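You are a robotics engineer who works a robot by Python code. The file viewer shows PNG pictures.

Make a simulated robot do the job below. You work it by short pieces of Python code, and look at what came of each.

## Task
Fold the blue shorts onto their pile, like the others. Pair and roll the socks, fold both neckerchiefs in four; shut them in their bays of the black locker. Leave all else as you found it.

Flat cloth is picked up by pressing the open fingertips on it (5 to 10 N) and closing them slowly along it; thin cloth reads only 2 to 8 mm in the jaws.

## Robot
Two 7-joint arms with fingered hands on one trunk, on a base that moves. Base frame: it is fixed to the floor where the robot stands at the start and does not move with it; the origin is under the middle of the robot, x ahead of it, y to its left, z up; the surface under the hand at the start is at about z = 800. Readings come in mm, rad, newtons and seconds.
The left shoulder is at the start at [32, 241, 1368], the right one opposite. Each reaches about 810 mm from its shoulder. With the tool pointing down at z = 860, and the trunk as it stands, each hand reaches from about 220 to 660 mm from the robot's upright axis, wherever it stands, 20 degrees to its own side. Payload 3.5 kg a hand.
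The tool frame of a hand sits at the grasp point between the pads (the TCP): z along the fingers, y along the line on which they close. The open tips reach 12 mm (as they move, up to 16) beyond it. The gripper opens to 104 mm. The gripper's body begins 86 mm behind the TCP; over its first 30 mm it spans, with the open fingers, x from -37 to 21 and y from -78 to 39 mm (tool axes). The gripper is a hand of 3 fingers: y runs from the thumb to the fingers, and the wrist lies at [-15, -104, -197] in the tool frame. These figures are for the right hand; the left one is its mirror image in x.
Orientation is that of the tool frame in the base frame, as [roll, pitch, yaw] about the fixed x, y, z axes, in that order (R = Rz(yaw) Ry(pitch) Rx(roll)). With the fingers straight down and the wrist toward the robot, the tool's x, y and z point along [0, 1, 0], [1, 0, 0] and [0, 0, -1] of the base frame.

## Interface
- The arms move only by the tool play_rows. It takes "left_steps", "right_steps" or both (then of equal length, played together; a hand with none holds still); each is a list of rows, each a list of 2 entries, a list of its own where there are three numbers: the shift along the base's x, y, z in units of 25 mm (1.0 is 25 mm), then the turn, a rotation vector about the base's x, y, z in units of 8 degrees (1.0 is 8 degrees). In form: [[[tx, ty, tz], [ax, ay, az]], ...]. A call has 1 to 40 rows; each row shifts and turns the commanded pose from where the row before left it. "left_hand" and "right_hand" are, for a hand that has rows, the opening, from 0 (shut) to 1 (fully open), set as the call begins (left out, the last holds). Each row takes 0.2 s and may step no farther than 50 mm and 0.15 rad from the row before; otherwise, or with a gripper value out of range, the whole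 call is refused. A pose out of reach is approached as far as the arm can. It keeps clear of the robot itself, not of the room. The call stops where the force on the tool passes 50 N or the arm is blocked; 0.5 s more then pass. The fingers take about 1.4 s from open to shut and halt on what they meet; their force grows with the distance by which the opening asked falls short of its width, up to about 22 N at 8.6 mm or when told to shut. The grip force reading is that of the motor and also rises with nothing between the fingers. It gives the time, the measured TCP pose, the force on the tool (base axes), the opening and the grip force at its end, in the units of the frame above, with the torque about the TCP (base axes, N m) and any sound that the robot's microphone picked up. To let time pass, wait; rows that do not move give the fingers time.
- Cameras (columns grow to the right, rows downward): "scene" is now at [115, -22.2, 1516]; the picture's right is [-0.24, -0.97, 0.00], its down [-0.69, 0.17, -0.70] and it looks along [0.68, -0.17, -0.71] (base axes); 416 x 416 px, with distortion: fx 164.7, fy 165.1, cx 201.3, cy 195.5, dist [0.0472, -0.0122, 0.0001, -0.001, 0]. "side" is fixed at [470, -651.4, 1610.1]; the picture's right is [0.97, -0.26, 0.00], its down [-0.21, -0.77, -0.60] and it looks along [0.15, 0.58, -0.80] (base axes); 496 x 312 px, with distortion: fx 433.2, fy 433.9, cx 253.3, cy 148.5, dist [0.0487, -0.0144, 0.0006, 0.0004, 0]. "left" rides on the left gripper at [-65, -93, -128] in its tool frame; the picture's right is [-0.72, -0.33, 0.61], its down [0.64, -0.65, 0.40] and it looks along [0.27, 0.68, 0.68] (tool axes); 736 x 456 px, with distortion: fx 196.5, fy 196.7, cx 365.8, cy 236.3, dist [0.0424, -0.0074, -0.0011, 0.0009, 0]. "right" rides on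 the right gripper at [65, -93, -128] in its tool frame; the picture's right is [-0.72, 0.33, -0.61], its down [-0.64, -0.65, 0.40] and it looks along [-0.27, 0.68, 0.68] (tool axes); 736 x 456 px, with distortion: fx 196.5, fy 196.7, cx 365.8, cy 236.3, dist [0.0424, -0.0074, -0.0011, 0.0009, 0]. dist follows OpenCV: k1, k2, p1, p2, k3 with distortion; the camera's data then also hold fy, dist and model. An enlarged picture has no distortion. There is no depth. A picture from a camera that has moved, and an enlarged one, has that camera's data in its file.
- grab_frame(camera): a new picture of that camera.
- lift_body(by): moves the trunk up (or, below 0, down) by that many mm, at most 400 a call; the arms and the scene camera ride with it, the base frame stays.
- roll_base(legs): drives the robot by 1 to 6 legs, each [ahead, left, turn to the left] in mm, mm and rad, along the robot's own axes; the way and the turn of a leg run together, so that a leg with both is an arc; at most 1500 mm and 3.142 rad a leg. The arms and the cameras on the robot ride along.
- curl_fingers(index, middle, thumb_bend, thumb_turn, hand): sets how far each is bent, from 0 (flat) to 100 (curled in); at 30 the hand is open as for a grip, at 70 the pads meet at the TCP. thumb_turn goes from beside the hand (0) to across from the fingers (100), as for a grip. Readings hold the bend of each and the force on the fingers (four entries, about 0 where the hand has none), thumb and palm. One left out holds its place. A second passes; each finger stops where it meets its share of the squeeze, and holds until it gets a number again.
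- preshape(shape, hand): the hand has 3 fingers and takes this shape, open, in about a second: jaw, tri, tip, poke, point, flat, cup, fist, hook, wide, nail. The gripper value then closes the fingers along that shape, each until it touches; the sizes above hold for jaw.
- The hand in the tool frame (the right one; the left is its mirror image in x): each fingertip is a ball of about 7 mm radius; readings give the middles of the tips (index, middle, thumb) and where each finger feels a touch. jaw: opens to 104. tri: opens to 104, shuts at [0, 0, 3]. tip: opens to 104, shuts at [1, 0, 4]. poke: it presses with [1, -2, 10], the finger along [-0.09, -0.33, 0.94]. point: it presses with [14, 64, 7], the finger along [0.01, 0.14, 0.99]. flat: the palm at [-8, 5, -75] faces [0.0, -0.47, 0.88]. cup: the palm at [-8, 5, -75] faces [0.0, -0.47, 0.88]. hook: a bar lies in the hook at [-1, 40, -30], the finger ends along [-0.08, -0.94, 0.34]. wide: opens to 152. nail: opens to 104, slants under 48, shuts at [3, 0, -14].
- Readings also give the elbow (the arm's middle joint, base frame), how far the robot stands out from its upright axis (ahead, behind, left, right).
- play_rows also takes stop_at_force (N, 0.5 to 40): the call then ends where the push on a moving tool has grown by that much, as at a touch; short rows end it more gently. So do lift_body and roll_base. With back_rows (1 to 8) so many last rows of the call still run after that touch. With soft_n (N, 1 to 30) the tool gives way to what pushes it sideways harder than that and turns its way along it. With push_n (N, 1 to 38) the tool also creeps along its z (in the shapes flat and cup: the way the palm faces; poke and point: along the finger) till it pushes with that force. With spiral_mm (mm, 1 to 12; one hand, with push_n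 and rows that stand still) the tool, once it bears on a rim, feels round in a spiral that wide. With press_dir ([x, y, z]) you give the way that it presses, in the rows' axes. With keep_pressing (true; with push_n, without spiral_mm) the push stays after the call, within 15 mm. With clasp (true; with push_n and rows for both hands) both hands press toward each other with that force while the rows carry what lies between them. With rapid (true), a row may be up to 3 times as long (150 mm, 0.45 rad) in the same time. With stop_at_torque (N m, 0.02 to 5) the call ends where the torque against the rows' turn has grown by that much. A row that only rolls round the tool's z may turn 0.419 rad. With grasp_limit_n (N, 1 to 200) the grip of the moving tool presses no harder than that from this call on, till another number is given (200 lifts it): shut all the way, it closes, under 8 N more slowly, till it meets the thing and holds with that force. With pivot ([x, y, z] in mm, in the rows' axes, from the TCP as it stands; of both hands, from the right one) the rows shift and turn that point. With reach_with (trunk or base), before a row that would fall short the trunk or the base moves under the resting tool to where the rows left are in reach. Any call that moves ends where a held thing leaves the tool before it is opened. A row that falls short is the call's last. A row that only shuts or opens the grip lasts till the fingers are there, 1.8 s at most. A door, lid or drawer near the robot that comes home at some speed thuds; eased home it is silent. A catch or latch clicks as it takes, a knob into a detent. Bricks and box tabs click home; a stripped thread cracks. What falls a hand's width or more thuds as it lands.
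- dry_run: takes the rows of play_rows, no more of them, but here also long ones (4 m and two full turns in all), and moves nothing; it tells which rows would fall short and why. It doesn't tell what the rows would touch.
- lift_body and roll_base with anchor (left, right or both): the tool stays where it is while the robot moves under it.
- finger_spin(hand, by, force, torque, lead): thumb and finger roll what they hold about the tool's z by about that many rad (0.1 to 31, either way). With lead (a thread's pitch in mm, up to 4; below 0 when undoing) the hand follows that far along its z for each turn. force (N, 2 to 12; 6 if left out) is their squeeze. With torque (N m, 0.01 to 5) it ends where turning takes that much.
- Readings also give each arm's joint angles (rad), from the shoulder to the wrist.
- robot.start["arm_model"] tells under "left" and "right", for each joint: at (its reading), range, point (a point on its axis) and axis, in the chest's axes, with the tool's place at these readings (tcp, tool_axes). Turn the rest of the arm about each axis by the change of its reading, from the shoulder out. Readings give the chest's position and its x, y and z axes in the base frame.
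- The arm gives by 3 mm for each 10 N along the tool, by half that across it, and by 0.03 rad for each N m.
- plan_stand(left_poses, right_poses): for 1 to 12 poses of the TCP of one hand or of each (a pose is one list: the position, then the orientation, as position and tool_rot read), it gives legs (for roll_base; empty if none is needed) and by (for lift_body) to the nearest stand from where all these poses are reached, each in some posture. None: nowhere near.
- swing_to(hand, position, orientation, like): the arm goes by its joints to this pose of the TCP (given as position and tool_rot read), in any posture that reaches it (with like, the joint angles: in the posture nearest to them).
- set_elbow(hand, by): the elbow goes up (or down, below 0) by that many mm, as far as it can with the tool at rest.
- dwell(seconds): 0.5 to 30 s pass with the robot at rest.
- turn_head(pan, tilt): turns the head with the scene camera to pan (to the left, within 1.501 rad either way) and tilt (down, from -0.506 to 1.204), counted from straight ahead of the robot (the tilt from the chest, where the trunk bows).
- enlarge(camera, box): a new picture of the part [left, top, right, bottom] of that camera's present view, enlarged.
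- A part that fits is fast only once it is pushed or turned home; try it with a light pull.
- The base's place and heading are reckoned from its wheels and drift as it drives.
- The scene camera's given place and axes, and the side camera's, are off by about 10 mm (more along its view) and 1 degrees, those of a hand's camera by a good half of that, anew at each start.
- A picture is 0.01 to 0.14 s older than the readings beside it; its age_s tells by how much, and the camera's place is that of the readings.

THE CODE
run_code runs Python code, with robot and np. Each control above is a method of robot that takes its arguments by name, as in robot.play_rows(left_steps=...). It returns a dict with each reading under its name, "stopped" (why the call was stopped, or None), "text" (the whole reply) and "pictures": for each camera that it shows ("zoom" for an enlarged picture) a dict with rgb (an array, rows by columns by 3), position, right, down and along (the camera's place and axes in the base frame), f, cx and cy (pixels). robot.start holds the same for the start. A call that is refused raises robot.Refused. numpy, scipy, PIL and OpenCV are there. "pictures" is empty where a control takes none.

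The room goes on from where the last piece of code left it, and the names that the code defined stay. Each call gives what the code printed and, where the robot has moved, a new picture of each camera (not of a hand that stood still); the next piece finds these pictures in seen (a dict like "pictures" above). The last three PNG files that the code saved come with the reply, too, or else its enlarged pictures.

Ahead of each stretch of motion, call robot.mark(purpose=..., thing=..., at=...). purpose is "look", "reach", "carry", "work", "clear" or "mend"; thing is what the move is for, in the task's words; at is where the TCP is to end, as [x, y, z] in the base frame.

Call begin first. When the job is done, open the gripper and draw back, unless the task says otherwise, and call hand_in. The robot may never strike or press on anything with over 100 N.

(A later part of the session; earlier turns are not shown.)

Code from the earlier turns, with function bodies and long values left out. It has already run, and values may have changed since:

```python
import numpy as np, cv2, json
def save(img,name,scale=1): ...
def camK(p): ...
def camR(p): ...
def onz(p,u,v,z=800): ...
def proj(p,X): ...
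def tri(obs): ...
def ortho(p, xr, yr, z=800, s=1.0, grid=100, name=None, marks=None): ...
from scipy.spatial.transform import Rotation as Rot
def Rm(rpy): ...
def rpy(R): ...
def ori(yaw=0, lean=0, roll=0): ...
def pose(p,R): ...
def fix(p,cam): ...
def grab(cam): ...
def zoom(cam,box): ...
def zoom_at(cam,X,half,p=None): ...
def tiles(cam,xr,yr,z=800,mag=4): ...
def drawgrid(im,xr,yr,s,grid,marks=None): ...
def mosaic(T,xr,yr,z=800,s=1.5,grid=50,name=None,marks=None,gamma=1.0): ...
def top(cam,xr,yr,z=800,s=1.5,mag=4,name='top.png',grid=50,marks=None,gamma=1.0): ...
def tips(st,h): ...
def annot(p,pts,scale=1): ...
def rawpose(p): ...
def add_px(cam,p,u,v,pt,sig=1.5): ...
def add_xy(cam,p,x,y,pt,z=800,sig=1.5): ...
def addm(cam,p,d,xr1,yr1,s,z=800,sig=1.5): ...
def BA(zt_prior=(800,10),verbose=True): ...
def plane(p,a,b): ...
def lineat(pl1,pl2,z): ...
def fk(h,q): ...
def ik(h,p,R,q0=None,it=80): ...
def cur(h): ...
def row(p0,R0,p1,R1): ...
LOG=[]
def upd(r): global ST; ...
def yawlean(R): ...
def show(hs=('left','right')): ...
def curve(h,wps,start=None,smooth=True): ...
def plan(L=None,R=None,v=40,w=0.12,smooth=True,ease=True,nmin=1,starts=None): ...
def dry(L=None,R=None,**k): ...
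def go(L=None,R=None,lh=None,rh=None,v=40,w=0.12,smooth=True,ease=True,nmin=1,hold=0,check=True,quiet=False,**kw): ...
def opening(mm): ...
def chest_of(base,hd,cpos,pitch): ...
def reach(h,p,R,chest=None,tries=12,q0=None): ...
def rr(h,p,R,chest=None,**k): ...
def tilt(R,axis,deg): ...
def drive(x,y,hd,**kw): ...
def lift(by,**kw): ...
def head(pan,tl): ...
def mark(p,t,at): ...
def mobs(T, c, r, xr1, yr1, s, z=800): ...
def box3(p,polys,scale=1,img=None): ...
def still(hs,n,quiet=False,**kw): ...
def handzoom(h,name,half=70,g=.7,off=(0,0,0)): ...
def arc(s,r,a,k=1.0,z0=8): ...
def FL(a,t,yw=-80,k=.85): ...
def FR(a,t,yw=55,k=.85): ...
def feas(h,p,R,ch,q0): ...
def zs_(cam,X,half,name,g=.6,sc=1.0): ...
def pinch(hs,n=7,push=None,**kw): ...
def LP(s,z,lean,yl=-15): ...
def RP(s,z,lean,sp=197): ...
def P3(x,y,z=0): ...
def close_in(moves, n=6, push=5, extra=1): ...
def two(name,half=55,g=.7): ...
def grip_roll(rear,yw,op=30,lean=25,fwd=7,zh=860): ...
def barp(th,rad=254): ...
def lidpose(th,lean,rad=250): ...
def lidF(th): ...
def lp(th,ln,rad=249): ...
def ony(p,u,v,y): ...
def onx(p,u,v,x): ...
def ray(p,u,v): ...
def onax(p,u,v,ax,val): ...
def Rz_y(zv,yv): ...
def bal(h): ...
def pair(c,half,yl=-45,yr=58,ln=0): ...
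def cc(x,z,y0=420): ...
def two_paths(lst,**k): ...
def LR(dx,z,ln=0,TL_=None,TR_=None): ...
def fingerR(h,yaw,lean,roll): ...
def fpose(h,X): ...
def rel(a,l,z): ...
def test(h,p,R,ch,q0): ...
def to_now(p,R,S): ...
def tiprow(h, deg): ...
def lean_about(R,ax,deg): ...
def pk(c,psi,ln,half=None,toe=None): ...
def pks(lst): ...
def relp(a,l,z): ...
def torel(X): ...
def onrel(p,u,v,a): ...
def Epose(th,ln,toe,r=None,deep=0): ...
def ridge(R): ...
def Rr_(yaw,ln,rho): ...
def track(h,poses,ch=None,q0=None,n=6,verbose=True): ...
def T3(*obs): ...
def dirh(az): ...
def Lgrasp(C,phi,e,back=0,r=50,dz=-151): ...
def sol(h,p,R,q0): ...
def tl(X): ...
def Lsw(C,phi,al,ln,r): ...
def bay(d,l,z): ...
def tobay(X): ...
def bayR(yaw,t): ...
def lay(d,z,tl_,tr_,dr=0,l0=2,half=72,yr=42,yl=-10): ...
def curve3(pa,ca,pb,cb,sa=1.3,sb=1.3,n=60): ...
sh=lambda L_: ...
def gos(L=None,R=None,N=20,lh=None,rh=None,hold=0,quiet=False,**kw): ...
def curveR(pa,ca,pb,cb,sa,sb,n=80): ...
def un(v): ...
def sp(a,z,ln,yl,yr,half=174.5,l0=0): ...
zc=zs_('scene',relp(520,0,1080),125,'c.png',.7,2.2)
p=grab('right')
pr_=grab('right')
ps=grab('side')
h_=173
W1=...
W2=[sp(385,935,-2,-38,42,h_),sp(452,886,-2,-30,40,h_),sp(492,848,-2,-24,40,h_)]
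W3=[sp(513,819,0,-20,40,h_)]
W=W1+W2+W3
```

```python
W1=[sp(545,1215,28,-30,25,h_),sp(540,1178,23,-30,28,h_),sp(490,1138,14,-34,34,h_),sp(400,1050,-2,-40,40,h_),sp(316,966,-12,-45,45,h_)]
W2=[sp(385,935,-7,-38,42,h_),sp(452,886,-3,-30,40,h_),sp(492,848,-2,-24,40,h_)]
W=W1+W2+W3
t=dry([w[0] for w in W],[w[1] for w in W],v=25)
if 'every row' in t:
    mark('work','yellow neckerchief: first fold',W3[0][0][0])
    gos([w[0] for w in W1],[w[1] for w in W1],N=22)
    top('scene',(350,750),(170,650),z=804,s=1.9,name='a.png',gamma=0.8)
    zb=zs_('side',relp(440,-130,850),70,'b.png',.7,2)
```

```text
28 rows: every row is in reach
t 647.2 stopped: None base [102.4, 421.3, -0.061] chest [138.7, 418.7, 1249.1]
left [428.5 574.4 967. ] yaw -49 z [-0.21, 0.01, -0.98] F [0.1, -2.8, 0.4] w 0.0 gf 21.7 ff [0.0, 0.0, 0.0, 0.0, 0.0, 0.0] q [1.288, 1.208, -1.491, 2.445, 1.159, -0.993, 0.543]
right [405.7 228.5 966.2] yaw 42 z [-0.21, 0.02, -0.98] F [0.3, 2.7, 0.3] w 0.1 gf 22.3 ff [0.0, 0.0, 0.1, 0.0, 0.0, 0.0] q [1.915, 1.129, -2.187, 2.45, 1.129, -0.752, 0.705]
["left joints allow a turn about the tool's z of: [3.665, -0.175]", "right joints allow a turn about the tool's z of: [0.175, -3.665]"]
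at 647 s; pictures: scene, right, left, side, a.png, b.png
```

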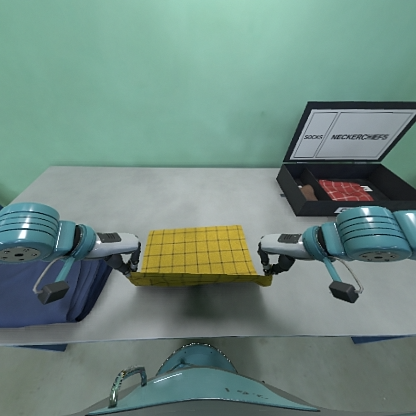

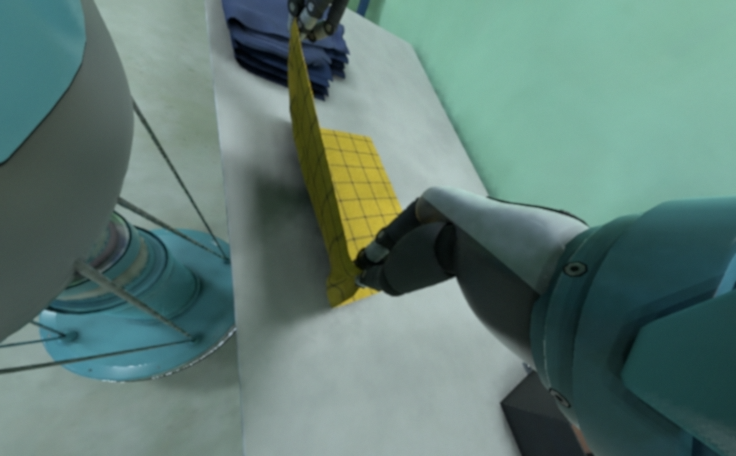

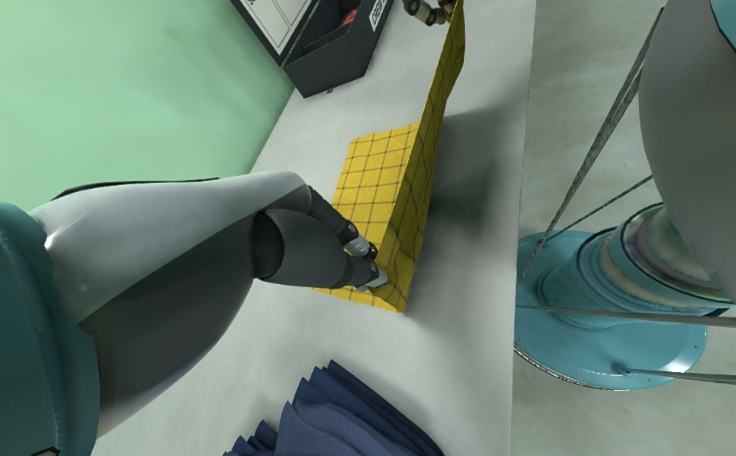

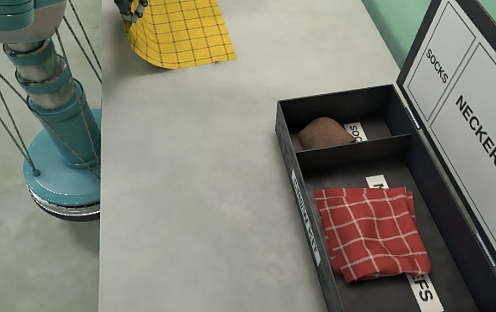

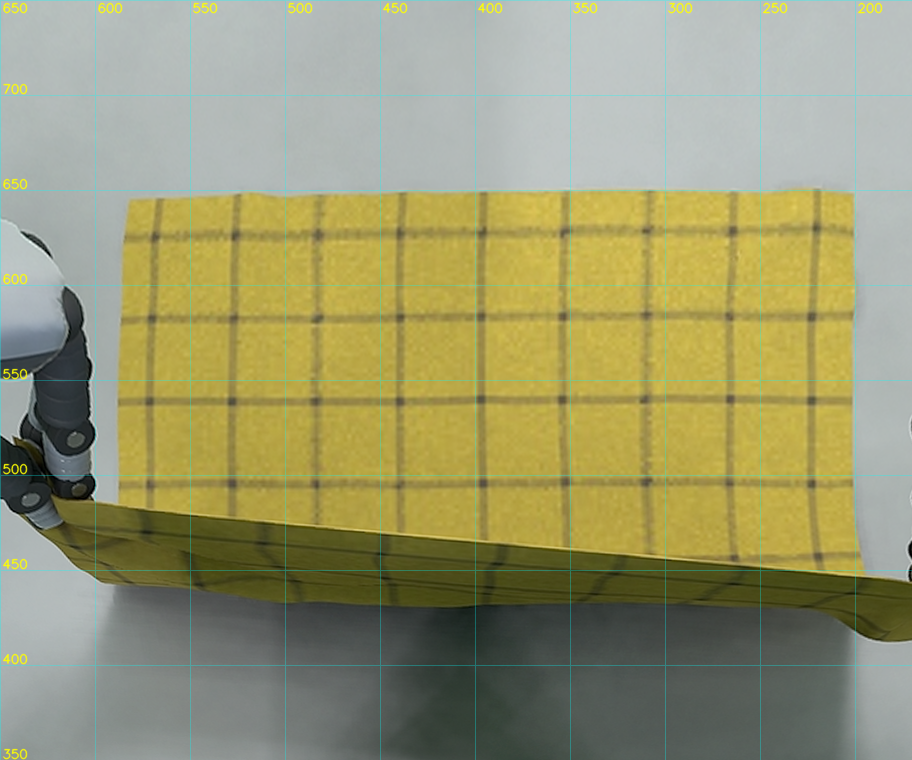

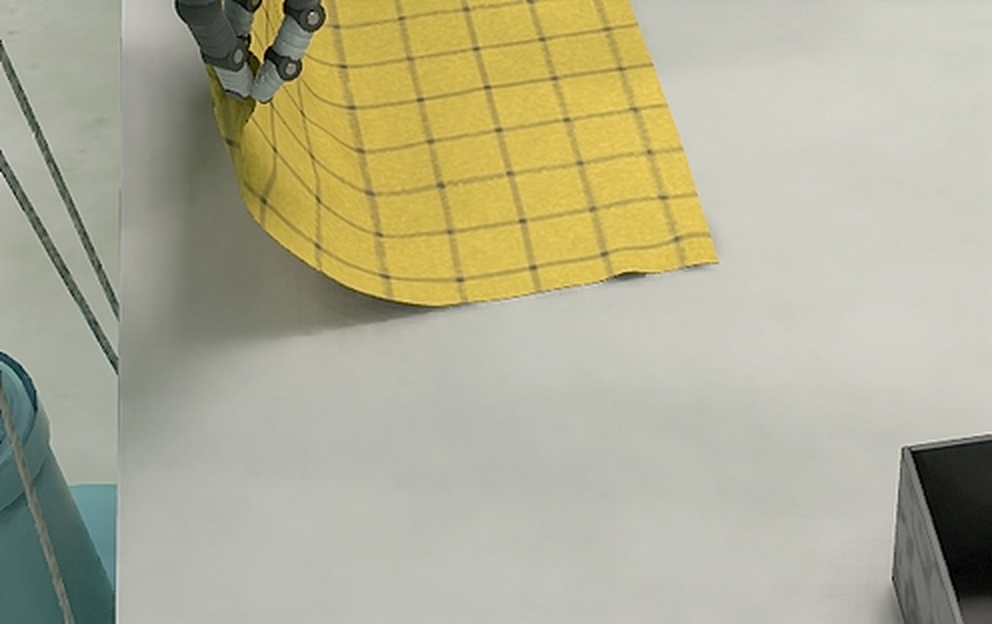

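```python
top('left',(560,720),(150,650),z=803,s=1.9,name='a.png',gamma=0.8,grid=25)
top('right',(560,720),(150,650),z=803,s=1.9,name='b.png',gamma=0.8,grid=25)
zc=zs_('scene',cur('right')[0],22,'c.png',.7,2)
```

```text
at 647 s; pictures: a.png, b.png, c.png
```

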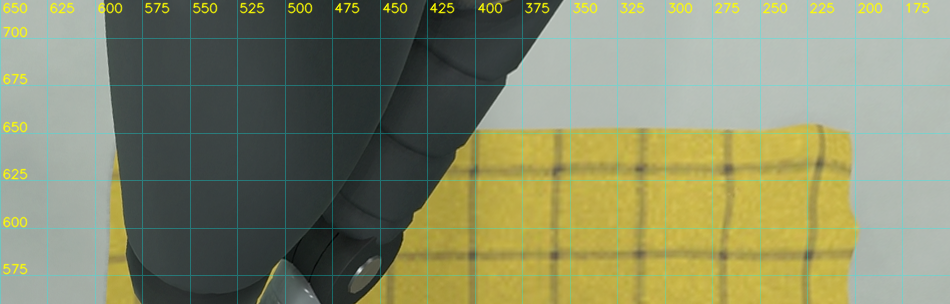

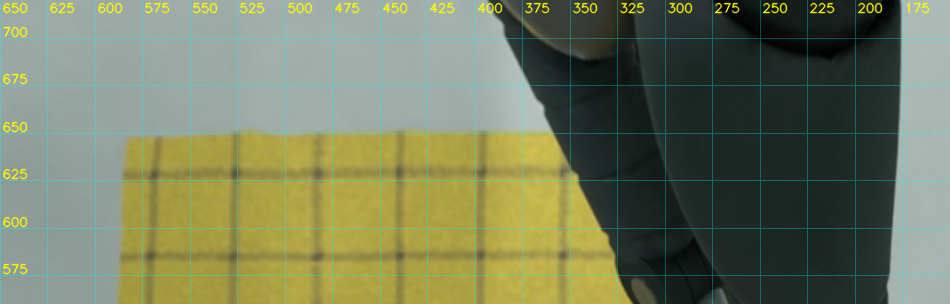

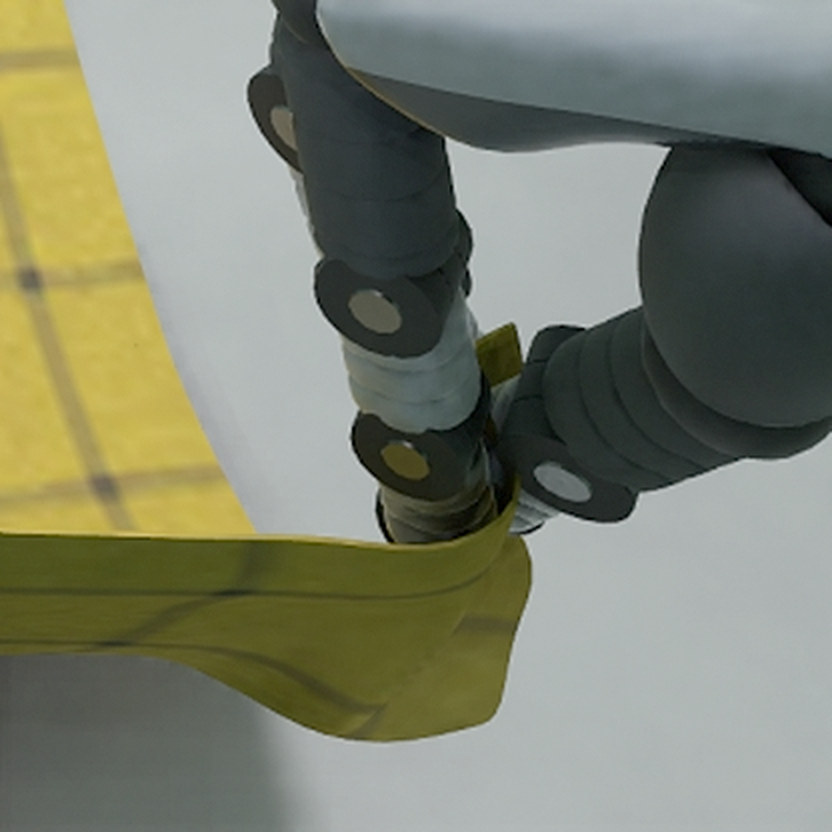

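```python
def oy(yaw,ln=0): return lean_about(ori(yaw,0),np.array([0,-1,0]),ln)
L=[((495,572,937),oy(-40,-7)),((565,570,888),oy(-30,-3)),((608,568,848),oy(-24,0)),((622,567,830),oy(-22,0))]
Rt=[((484,226,938),oy(42,-7)),((562,224,888),oy(42,-3)),((611,222,848),oy(42,0)),((626,221,830),oy(42,0))]
gos(L,Rt,N=16)
top('scene',(400,720),(170,650),z=806,s=1.9,name='a.png',gamma=0.8,grid=25)
zb=zs_('side',(560,230,810),50,'b.png',.7,2)
zc=zs_('right',cur('left')[0],30,'c.png',.7,1.3)
```

```text
t 650.8 stopped: None base [102.4, 421.3, -0.061] chest [138.9, 418.7, 1248.3]
left [621.5 568.6 828. ] yaw -22 z [-0.0, -0.0, -1.0] F [0.1, -2.8, -0.3] w 0.0 gf 21.5 ff [0.0, 0.0, 0.0, 0.0, 0.0, 0.0] q [1.056, 0.789, -1.485, 1.721, 0.567, -0.829, 0.923]
right [627.5 220.2 831.4] yaw 42 z [-0.0, 0.0, -1.0] F [0.4, 2.8, 0.5] w 0.1 gf 22.1 ff [0.1, 0.1, 0.1, 0.0, 0.0, 0.1] q [1.508, 0.646, -2.084, 1.443, 1.408, -0.314, 0.136]
["left joints allow a turn about the tool's z of: [0.524, -2.618]", "right joints allow a turn about the tool's z of: [0.0, 0.0]"]
at 651 s; pictures: scene, right, left, side, a.png, b.png, c.png
```

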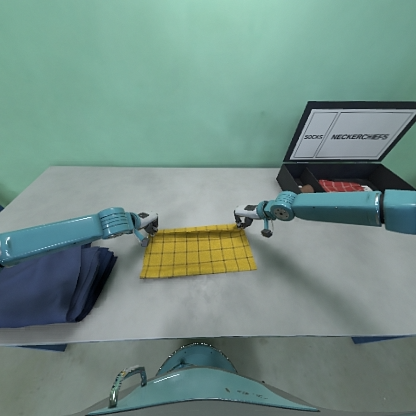

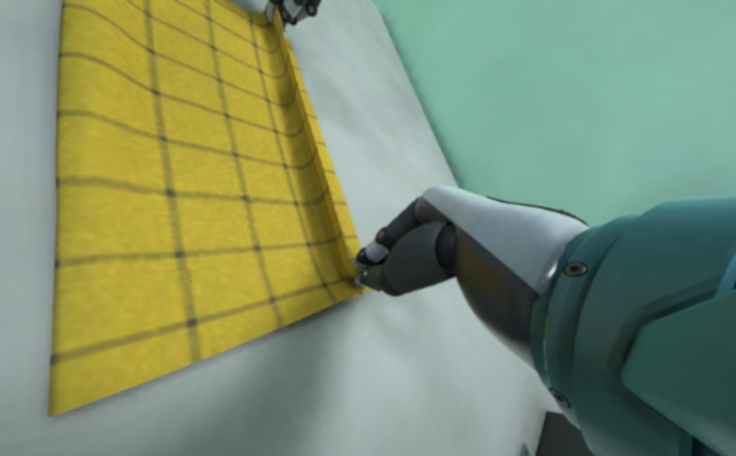

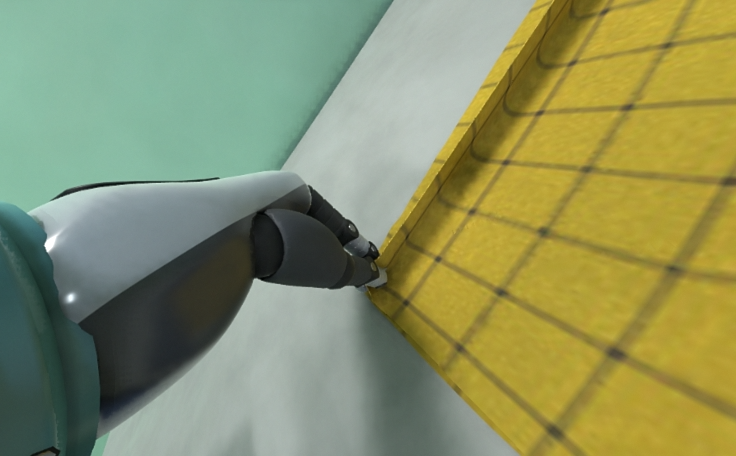

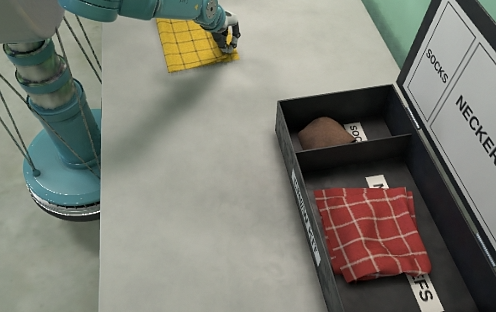

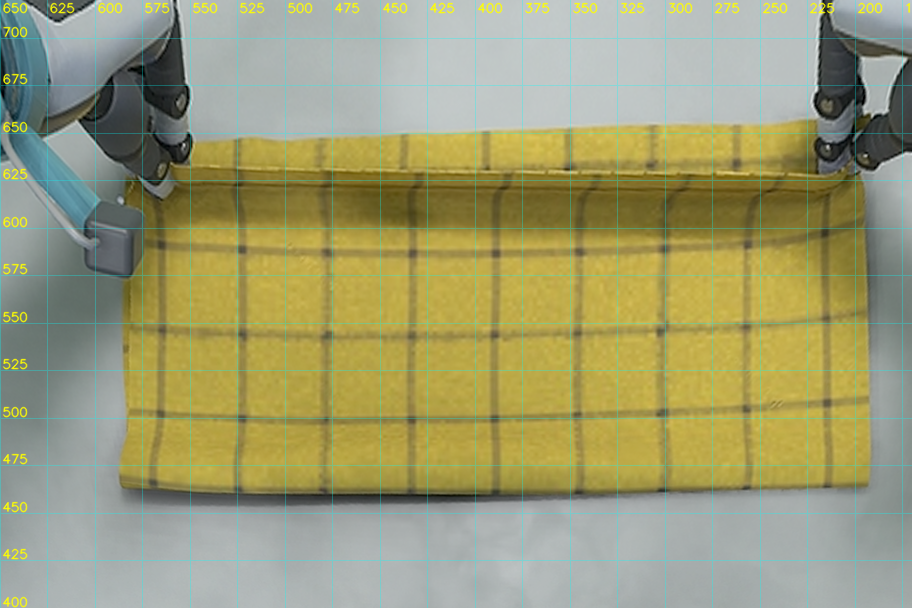

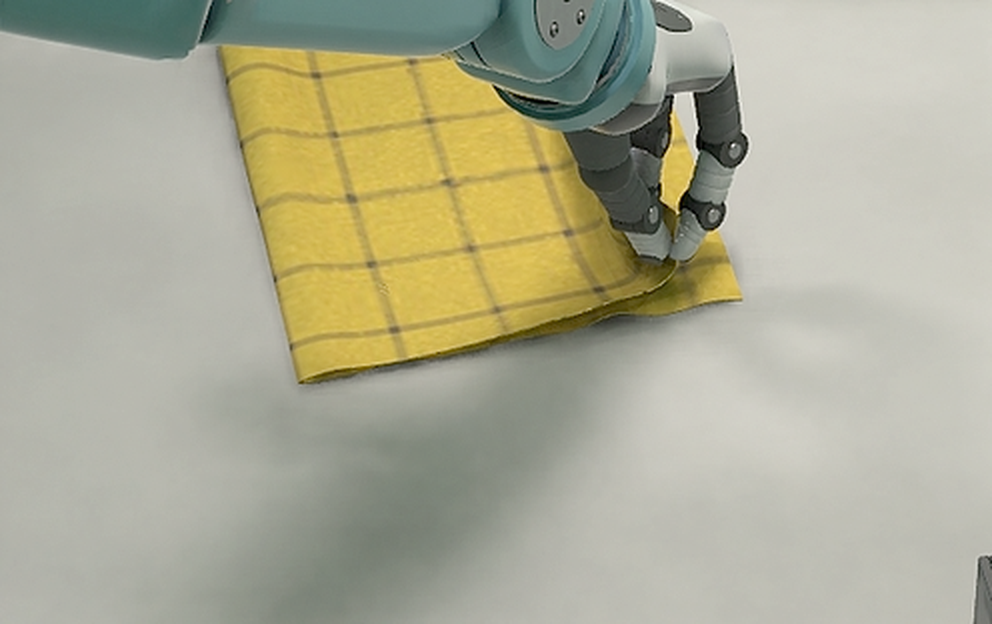

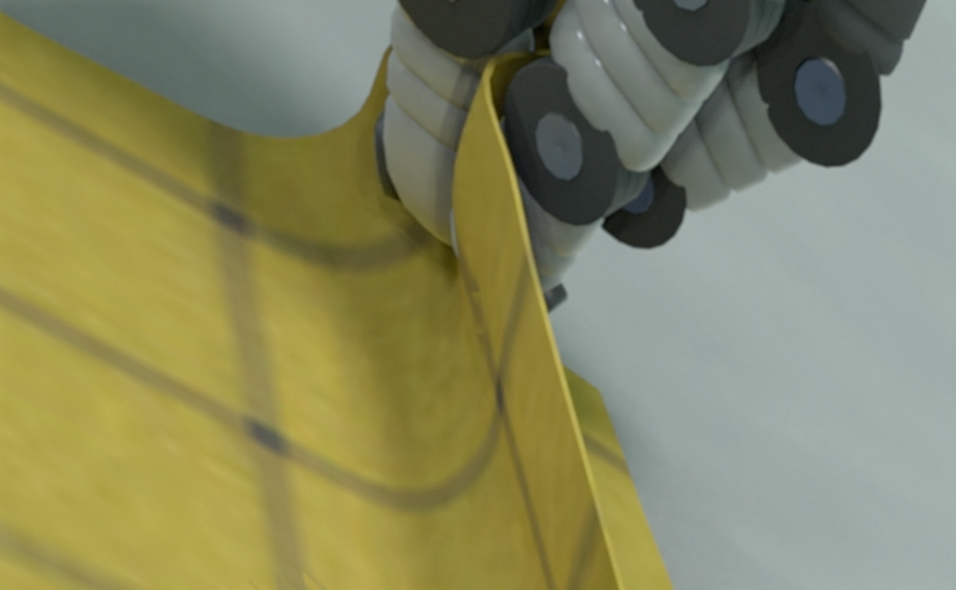

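```python
import inspect
print(cur('left'),cur('right'))
```

```text
(array([621.5, 568.6, 828. ]), array([[ 0.4,  0.9, -0. ],
       [ 0.9, -0.4, -0. ],
       [-0. , -0. , -1. ]])) (array([627.5, 220.2, 831.4]), array([[-0.7,  0.7, -0. ],
       [ 0.7,  0.7,  0. ],
       [ 0. , -0. , -1. ]]))
at 651 s; pictures: none, as the robot has not moved
```

```python
show()
for c in ('left','right','scene','side'):
    p=grab(c); save(p['rgb'],c+'_now.png',1.5 if c in('left','right') else 2)
top('scene',(400,720),(140,640),802,2,name='t1.png')
top('left',(400,720),(140,640),802,2,name='t2.png')
top('right',(400,720),(140,640),802,2,name='t3.png')
```

```text
t 650.8 stopped: None base [102.4, 421.3, -0.061] chest [138.9, 418.7, 1248.3]
left [621.5 568.6 828. ] yaw -22 z [-0.0, -0.0, -1.0] F [0.1, -2.8, -0.3] w 0.0 gf 21.5 ff [0.0, 0.0, 0.0, 0.0, 0.0, 0.0] q [1.056, 0.789, -1.485, 1.721, 0.567, -0.829, 0.923]
right [627.5 220.2 831.4] yaw 42 z [-0.0, 0.0, -1.0] F [0.4, 2.8, 0.5] w 0.1 gf 22.1 ff [0.1, 0.1, 0.1, 0.0, 0.0, 0.1] q [1.508, 0.646, -2.084, 1.443, 1.408, -0.314, 0.136]
["left joints allow a turn about the tool's z of: [0.524, -2.618]", "right joints allow a turn about the tool's z of: [0.0, 0.0]"]
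at 651 s; pictures: t1.png, t2.png, t3.png
```

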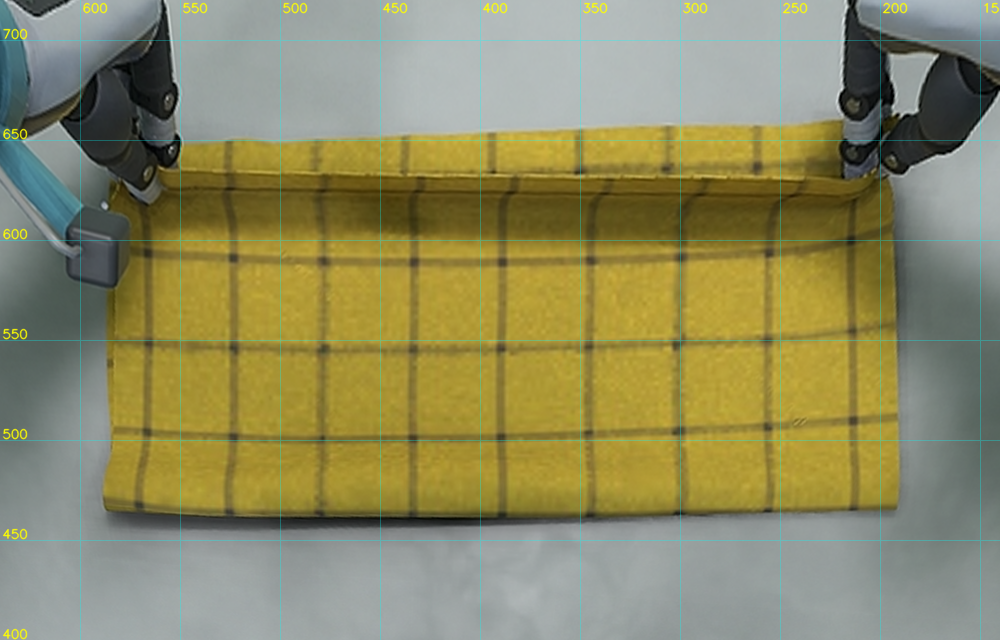

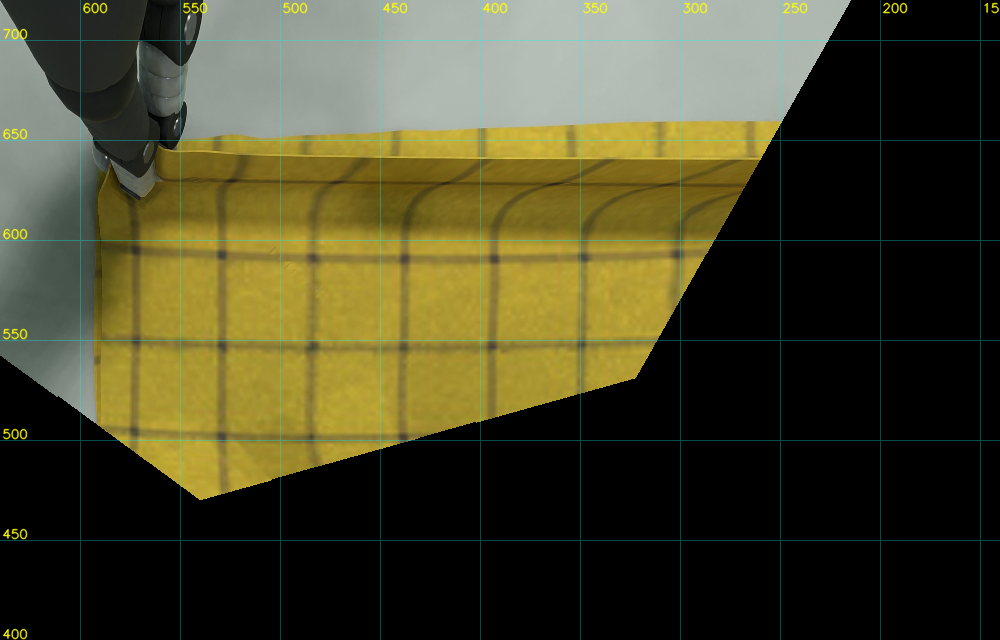

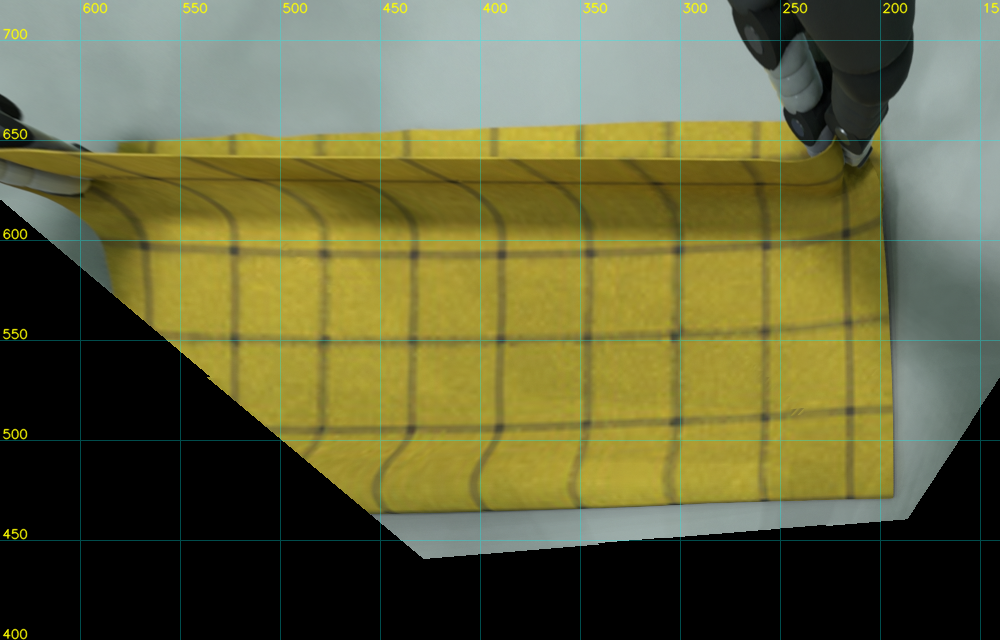

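```python
for ln in (0,-6,-12):
    try:
        print(ln, dry(L=[((629,567,818),oy(-22,ln))],R=[((637,222,818),oy(42,ln))]))
    except Exception as e: print(ln,e)
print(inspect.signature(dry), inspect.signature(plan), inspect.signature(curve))
```

```text
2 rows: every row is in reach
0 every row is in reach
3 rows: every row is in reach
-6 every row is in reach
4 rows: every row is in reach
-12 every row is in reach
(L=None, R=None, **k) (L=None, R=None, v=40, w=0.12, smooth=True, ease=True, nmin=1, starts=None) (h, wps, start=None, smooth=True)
at 651 s; pictures: scene, side
```

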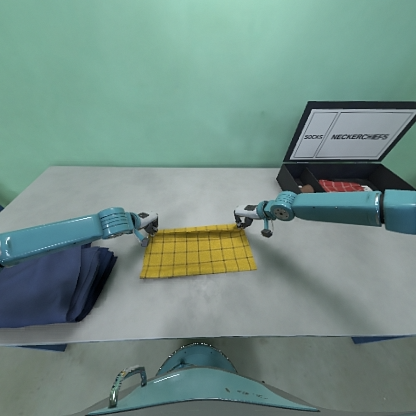

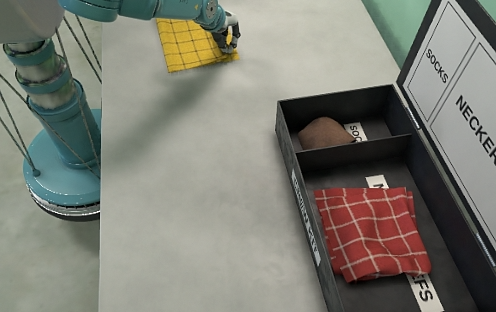

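```python
mark('work','yellow neckerchief: finish first fold',(630,567,819))
gos(L=[((630,566.5,819),oy(-22,-10))],R=[((639,222.5,819),oy(42,-10))],N=6,hold=1)
top('scene',(400,720),(140,640),802,2,name='t1.png')
top('left',(400,720),(140,640),802,2,name='t2.png')
top('right',(400,720),(140,640),802,2,name='t3.png')
```

```text
t 652.5 stopped: None base [102.4, 421.3, -0.061] chest [138.8, 418.7, 1248.8]
left [631.5 564.4 821.9] yaw -22 z [-0.17, -0.0, -0.99] F [-0.1, -1.0, 0.4] w 0.0 gf 21.7 ff [0.0, 0.0, 0.1, 0.1, 0.0, 0.0] q [1.154, 0.7, -1.538, 1.532, 0.894, -0.84, 0.742]
right [638.3 223.2 819.6] yaw 42 z [-0.17, 0.0, -0.99] F [-0.6, 0.1, 0.9] w 0.1 gf 21.9 ff [0.1, 0.0, 0.0, 0.1, 0.0, 0.1] q [1.407, 0.543, -1.927, 1.175, 1.84, -0.545, -0.295]
["left joints allow a turn about the tool's z of: [1.396, -2.094]", "right joints allow a turn about the tool's z of: [0.0, -0.524]"]
at 653 s; pictures: scene, right, left, side, t1.png, t2.png, t3.png
```

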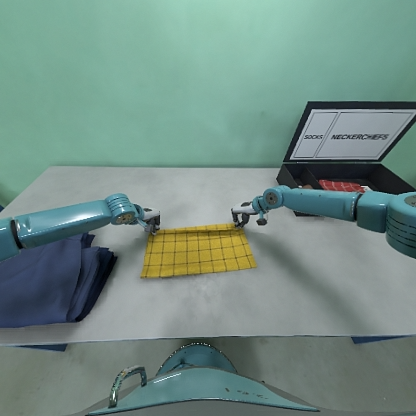

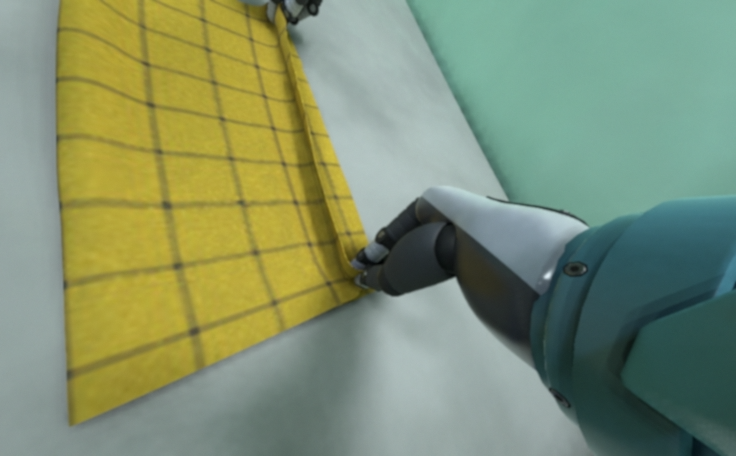

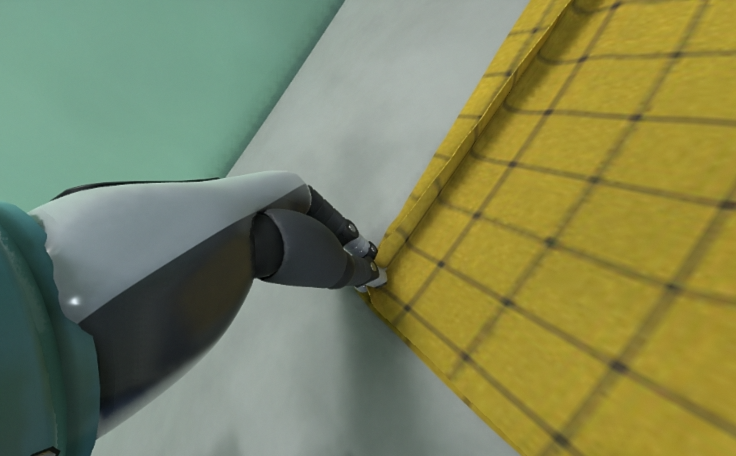

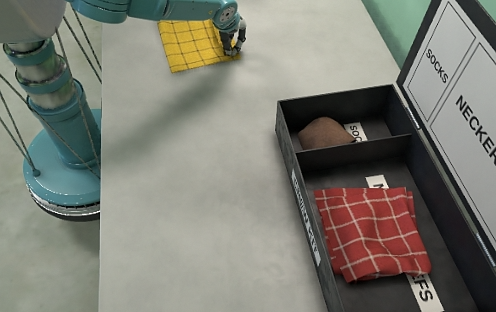

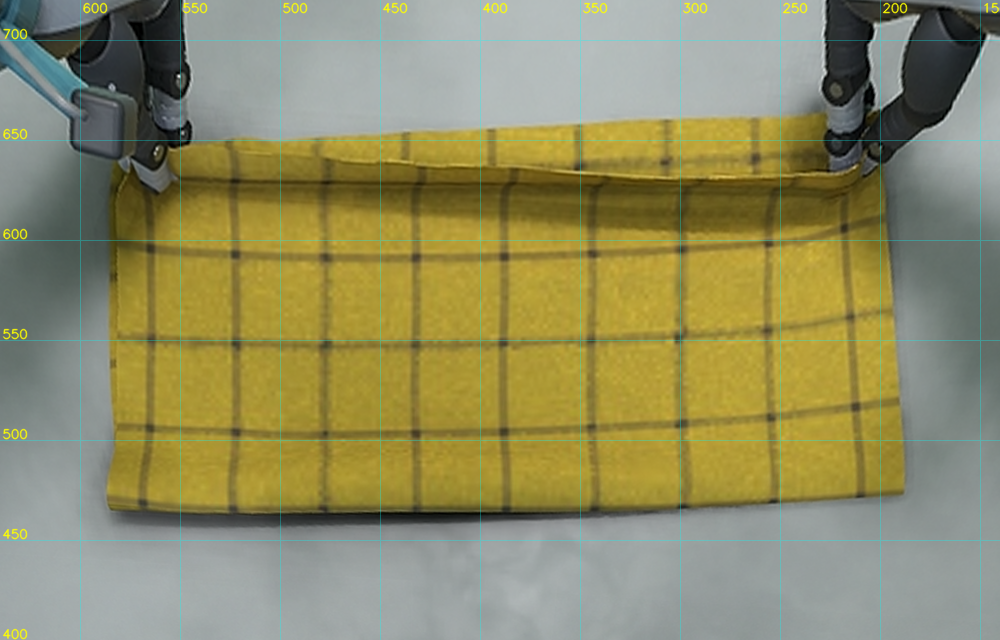

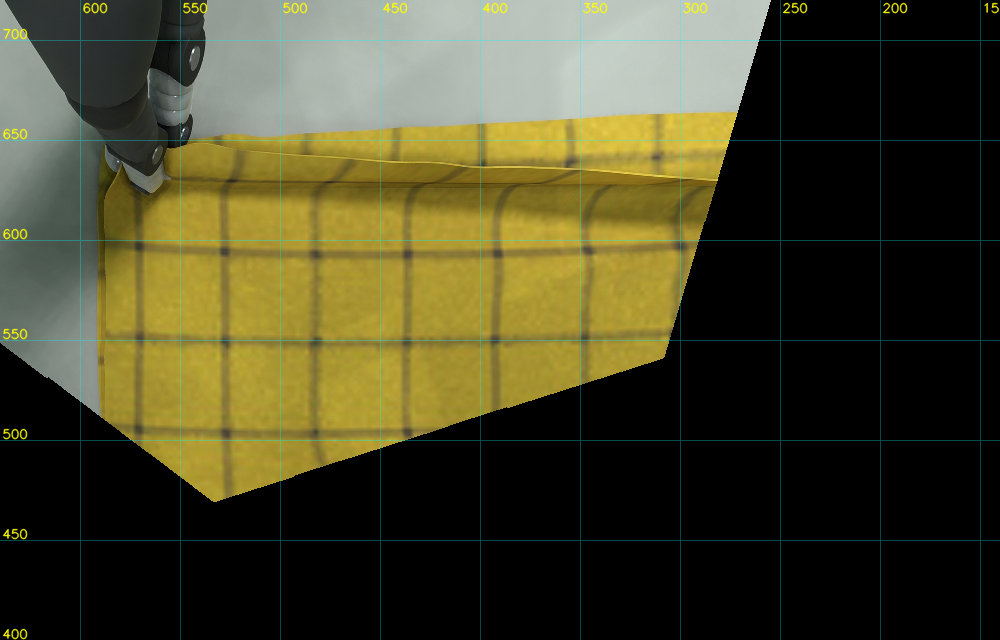

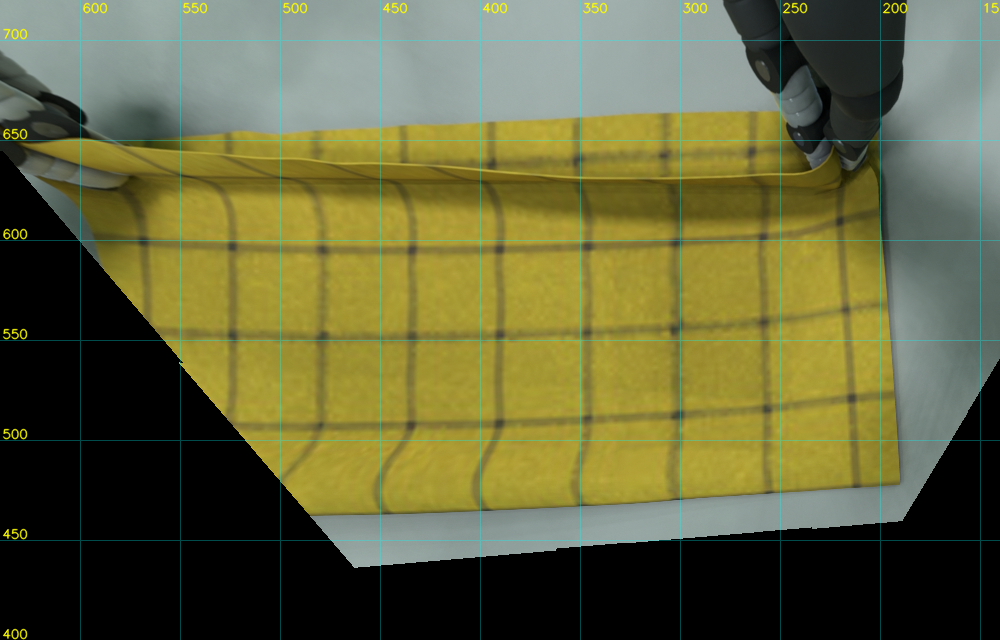

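```python
mark('clear','yellow neckerchief',(632,565,822))
still(['left','right'],4,left_hand=opening(34),right_hand=opening(34))
top('scene',(400,720),(140,640),802,2,name='t1.png')
top('left',(400,720),(140,640),802,2,name='t2.png')
top('right',(400,720),(140,640),802,2,name='t3.png')
```

```text
t 654.3 stopped: None base [102.4, 421.3, -0.061] chest [138.8, 418.7, 1248.7]
left [631.6 564.7 821.9] yaw -22 z [-0.17, -0.0, -0.99] F [-0.3, 0.7, 0.4] w 32.9 gf 0.0 ff [0.0, 0.0, 0.0, 0.1, 0.0, 0.0] q [1.154, 0.7, -1.536, 1.532, 0.892, -0.841, 0.742]
right [638.3 223.1 819.4] yaw 42 z [-0.17, 0.0, -0.99] F [0.8, 0.7, -0.5] w 32.0 gf 0.0 ff [0.0, 0.0, 0.0, 0.1, 0.0, 0.1] q [1.407, 0.543, -1.927, 1.175, 1.84, -0.545, -0.297]
["left joints allow a turn about the tool's z of: [1.396, -2.094]", "right joints allow a turn about the tool's z of: [0.0, -0.524]"]
at 654 s; pictures: scene, right, left, side, t1.png, t2.png, t3.png
```

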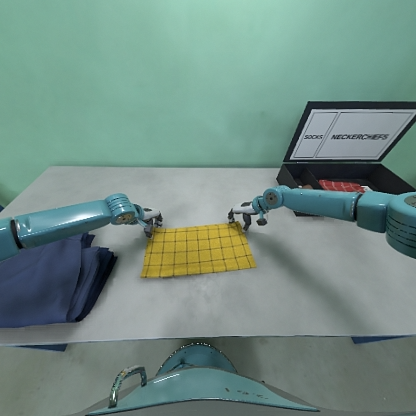

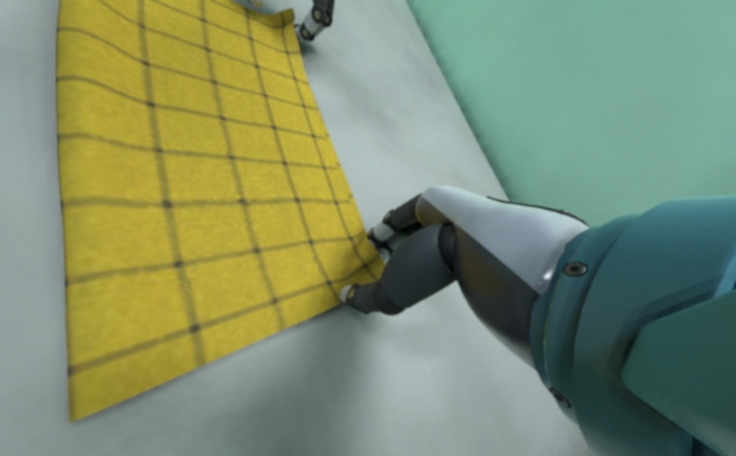

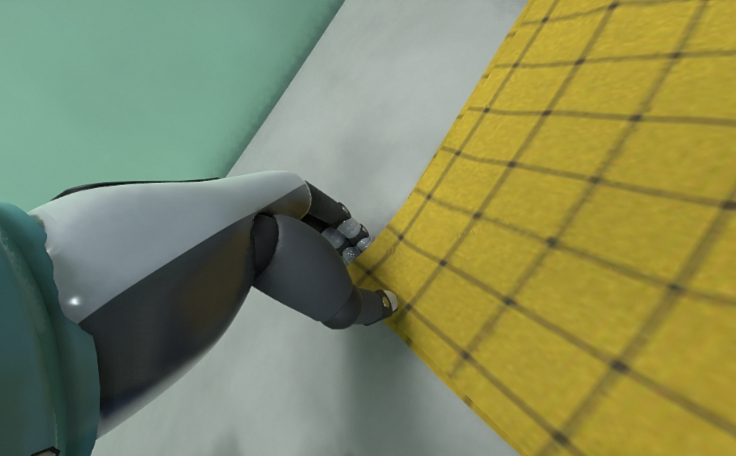

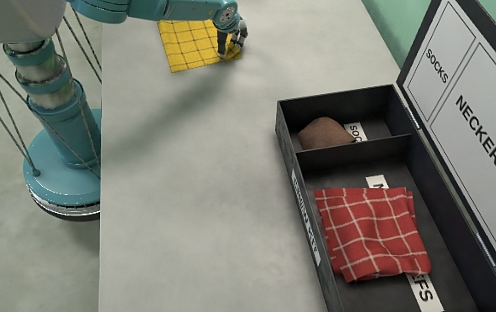

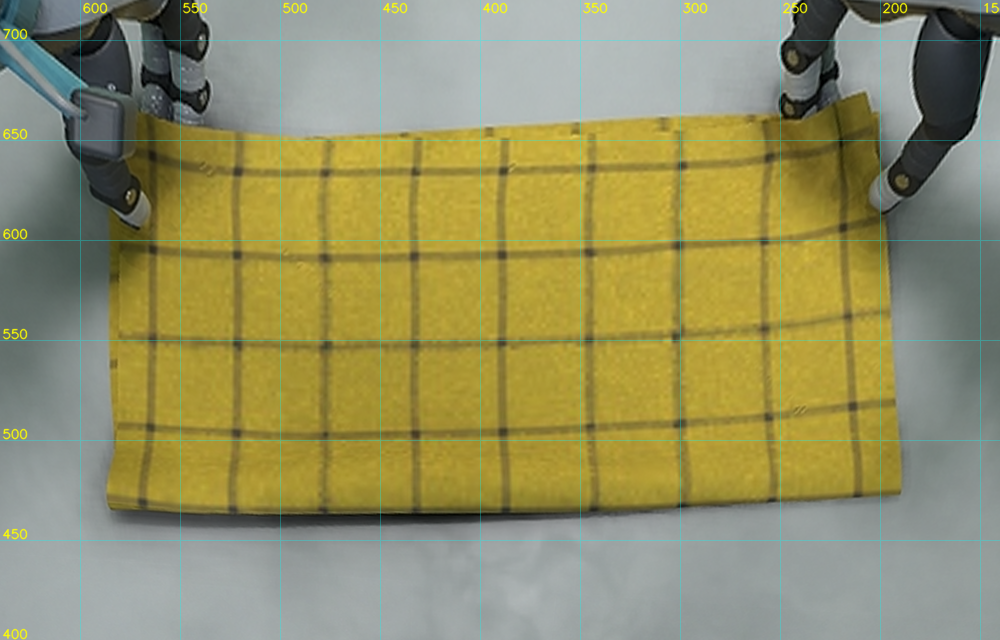

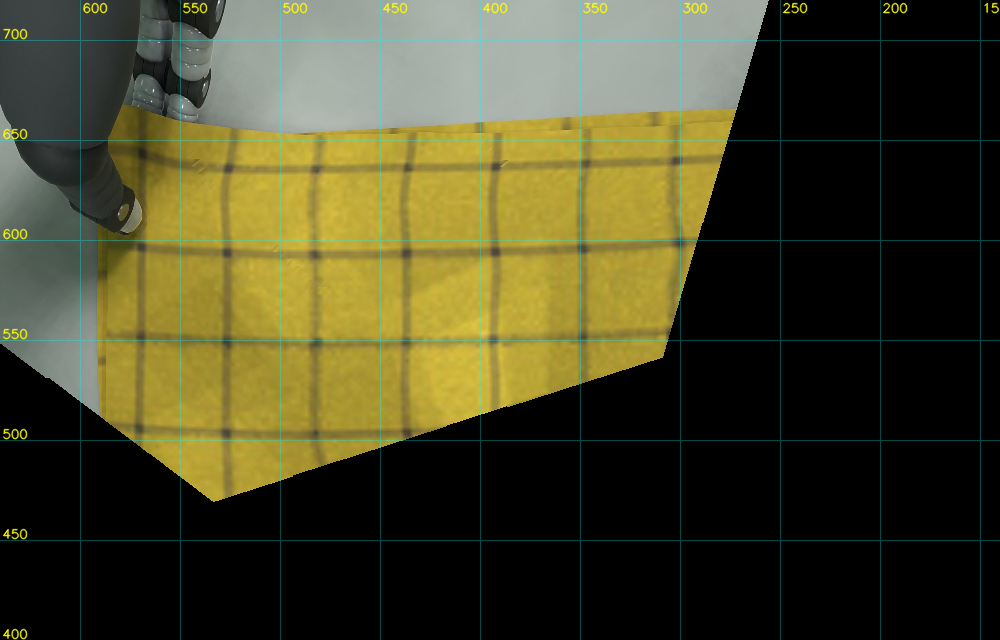

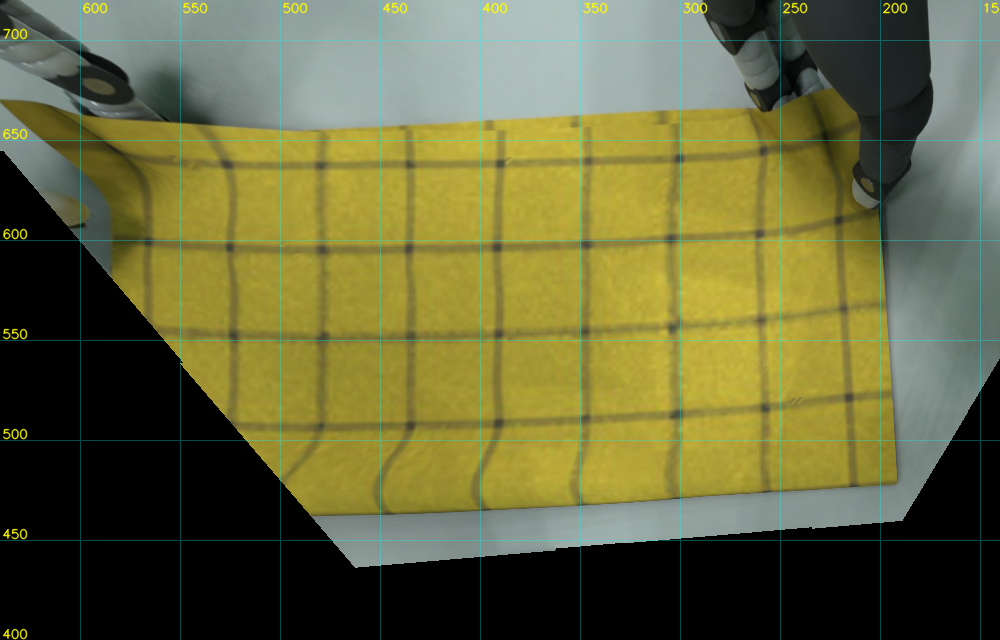

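```python
# red's pinch in the log
qL=np.array(LOG[223]['left_joint angles']); qR=np.array(LOG[223]['right_joint angles'])
print(qL,qR,LOG[223]['chest position'],LOG[223]['chest axes'],LOG[223]['stands out'])
print(yawlean(Rm(LOG[223]['left_tool_rot'])),yawlean(Rm(LOG[223]['right_tool_rot'])))
bx,by,bh=LOG[223]['robot x, y, heading']; cp=np.array(LOG[223]['chest position']); cA=np.array(LOG[223]['chest axes']).T
crel=Rot.from_euler('z',-bh).as_matrix()@(cp-[bx,by,0]); pitch=np.degrees(np.arcsin(-cA[2,0])); print(crel,pitch)
for S in [(88,20,46),(88,50,46),(88,85,46),(88,60,42),(88,50,50),(88,100,42),(88,30,50)]:
    ch=chest_of(S[:2],S[2],crel,pitch)
    print(S)
    for yl,yr in ((78,104),):
        print('  ',test('left',np.array([480,392,812.]),ori(yl,0.8),ch,qL))
        print('  ',test('right',np.array([641,390,812.]),ori(yr,0.8),ch,qR))
```

```text
[ 1.  -0.1 -1.3  1.2  0.1 -1.7  1.7] [ 1.1  0.3 -1.1  0.8  1.4 -0.9 -0.8] [113.8, 93.2, 1206.9] [[0.6574, 0.7432, -0.1247], [-0.749, 0.6625, -0.0003], [0.0824, 0.0936, 0.9922]] [679.0, 240.0, 299.0, 385.0]
(np.float64(79.99857053196527), array([ 0.,  0., -1.])) (np.float64(105.90488747453225), array([-0.,  0., -1.]))
[  45.2    1.3 1206.9] 7.163431495886961
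(88, 20, 46)
   l e0/0 q[1.01, -0.14, -1.24, 1.1, 0.13, -1.64, 1.64] marg 0.26(j2) el[172, 356, 1025]
   r e0/0 q[1.22, 0.21, -1.02, 0.51, 1.53, -0.94, -1.02] marg 0.48(j4) el[523, 70, 1080]
(88, 50, 46)
   l e0/0 q[0.99, -0.18, -1.27, 1.11, 0.11, -1.69, 1.68] marg 0.22(j2) el[176, 372, 1022]
   r e0/0 q[1.14, 0.38, -1.04, 0.81, 1.5, -0.94, -0.88] marg 0.77(j4) el[545, 52, 1064]
(88, 85, 46)
   l e0/0 q[0.96, -0.24, -1.29, 1.12, 0.09, -1.73, 1.72] marg 0.16(j2) el[181, 389, 1019]
   r e0/0 q[1.08, 0.52, -1.04, 1.02, 1.48, -0.93, -0.8] marg 0.92(j2) el[558, 43, 1057]
(88, 60, 42)
   l e0/0 q[0.97, -0.1, -1.25, 1.22, 0.1, -1.76, 1.72] marg 0.25(j6) el[182, 392, 1013]
   r e0/0 q[1.18, 0.27, -1.05, 0.69, 1.51, -0.96, -0.95] marg 0.66(j4) el[531, 62, 1069]
(88, 50, 50)
   l e0/0 q[1.01, -0.28, -1.29, 1.0, 0.11, -1.62, 1.66] marg 0.12(j2) el[172, 356, 1031]
   r e0/0 q[1.09, 0.52, -1.03, 0.96, 1.49, -0.92, -0.79] marg 0.92(j2) el[561, 42, 1060]
(88, 100, 42)
   l e0/0 q[0.94, -0.18, -1.28, 1.22, 0.08, -1.81, 1.77] marg 0.20(j6) el[190, 410, 1010]
   r e0/0 q[1.1, 0.44, -1.06, 0.97, 1.49, -0.96, -0.84] marg 0.84(j2) el[548, 49, 1057]
(88, 30, 50)
   l e0/0 q[1.02, -0.25, -1.27, 0.98, 0.12, -1.59, 1.63] marg 0.15(j2) el[169, 345, 1034]
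   r e0/0 q[1.13, 0.44, -1.03, 0.83, 1.49, -0.92, -0.84] marg 0.80(j4) el[553, 48, 1064]
at 654 s; pictures: none, as the robot has not moved
```

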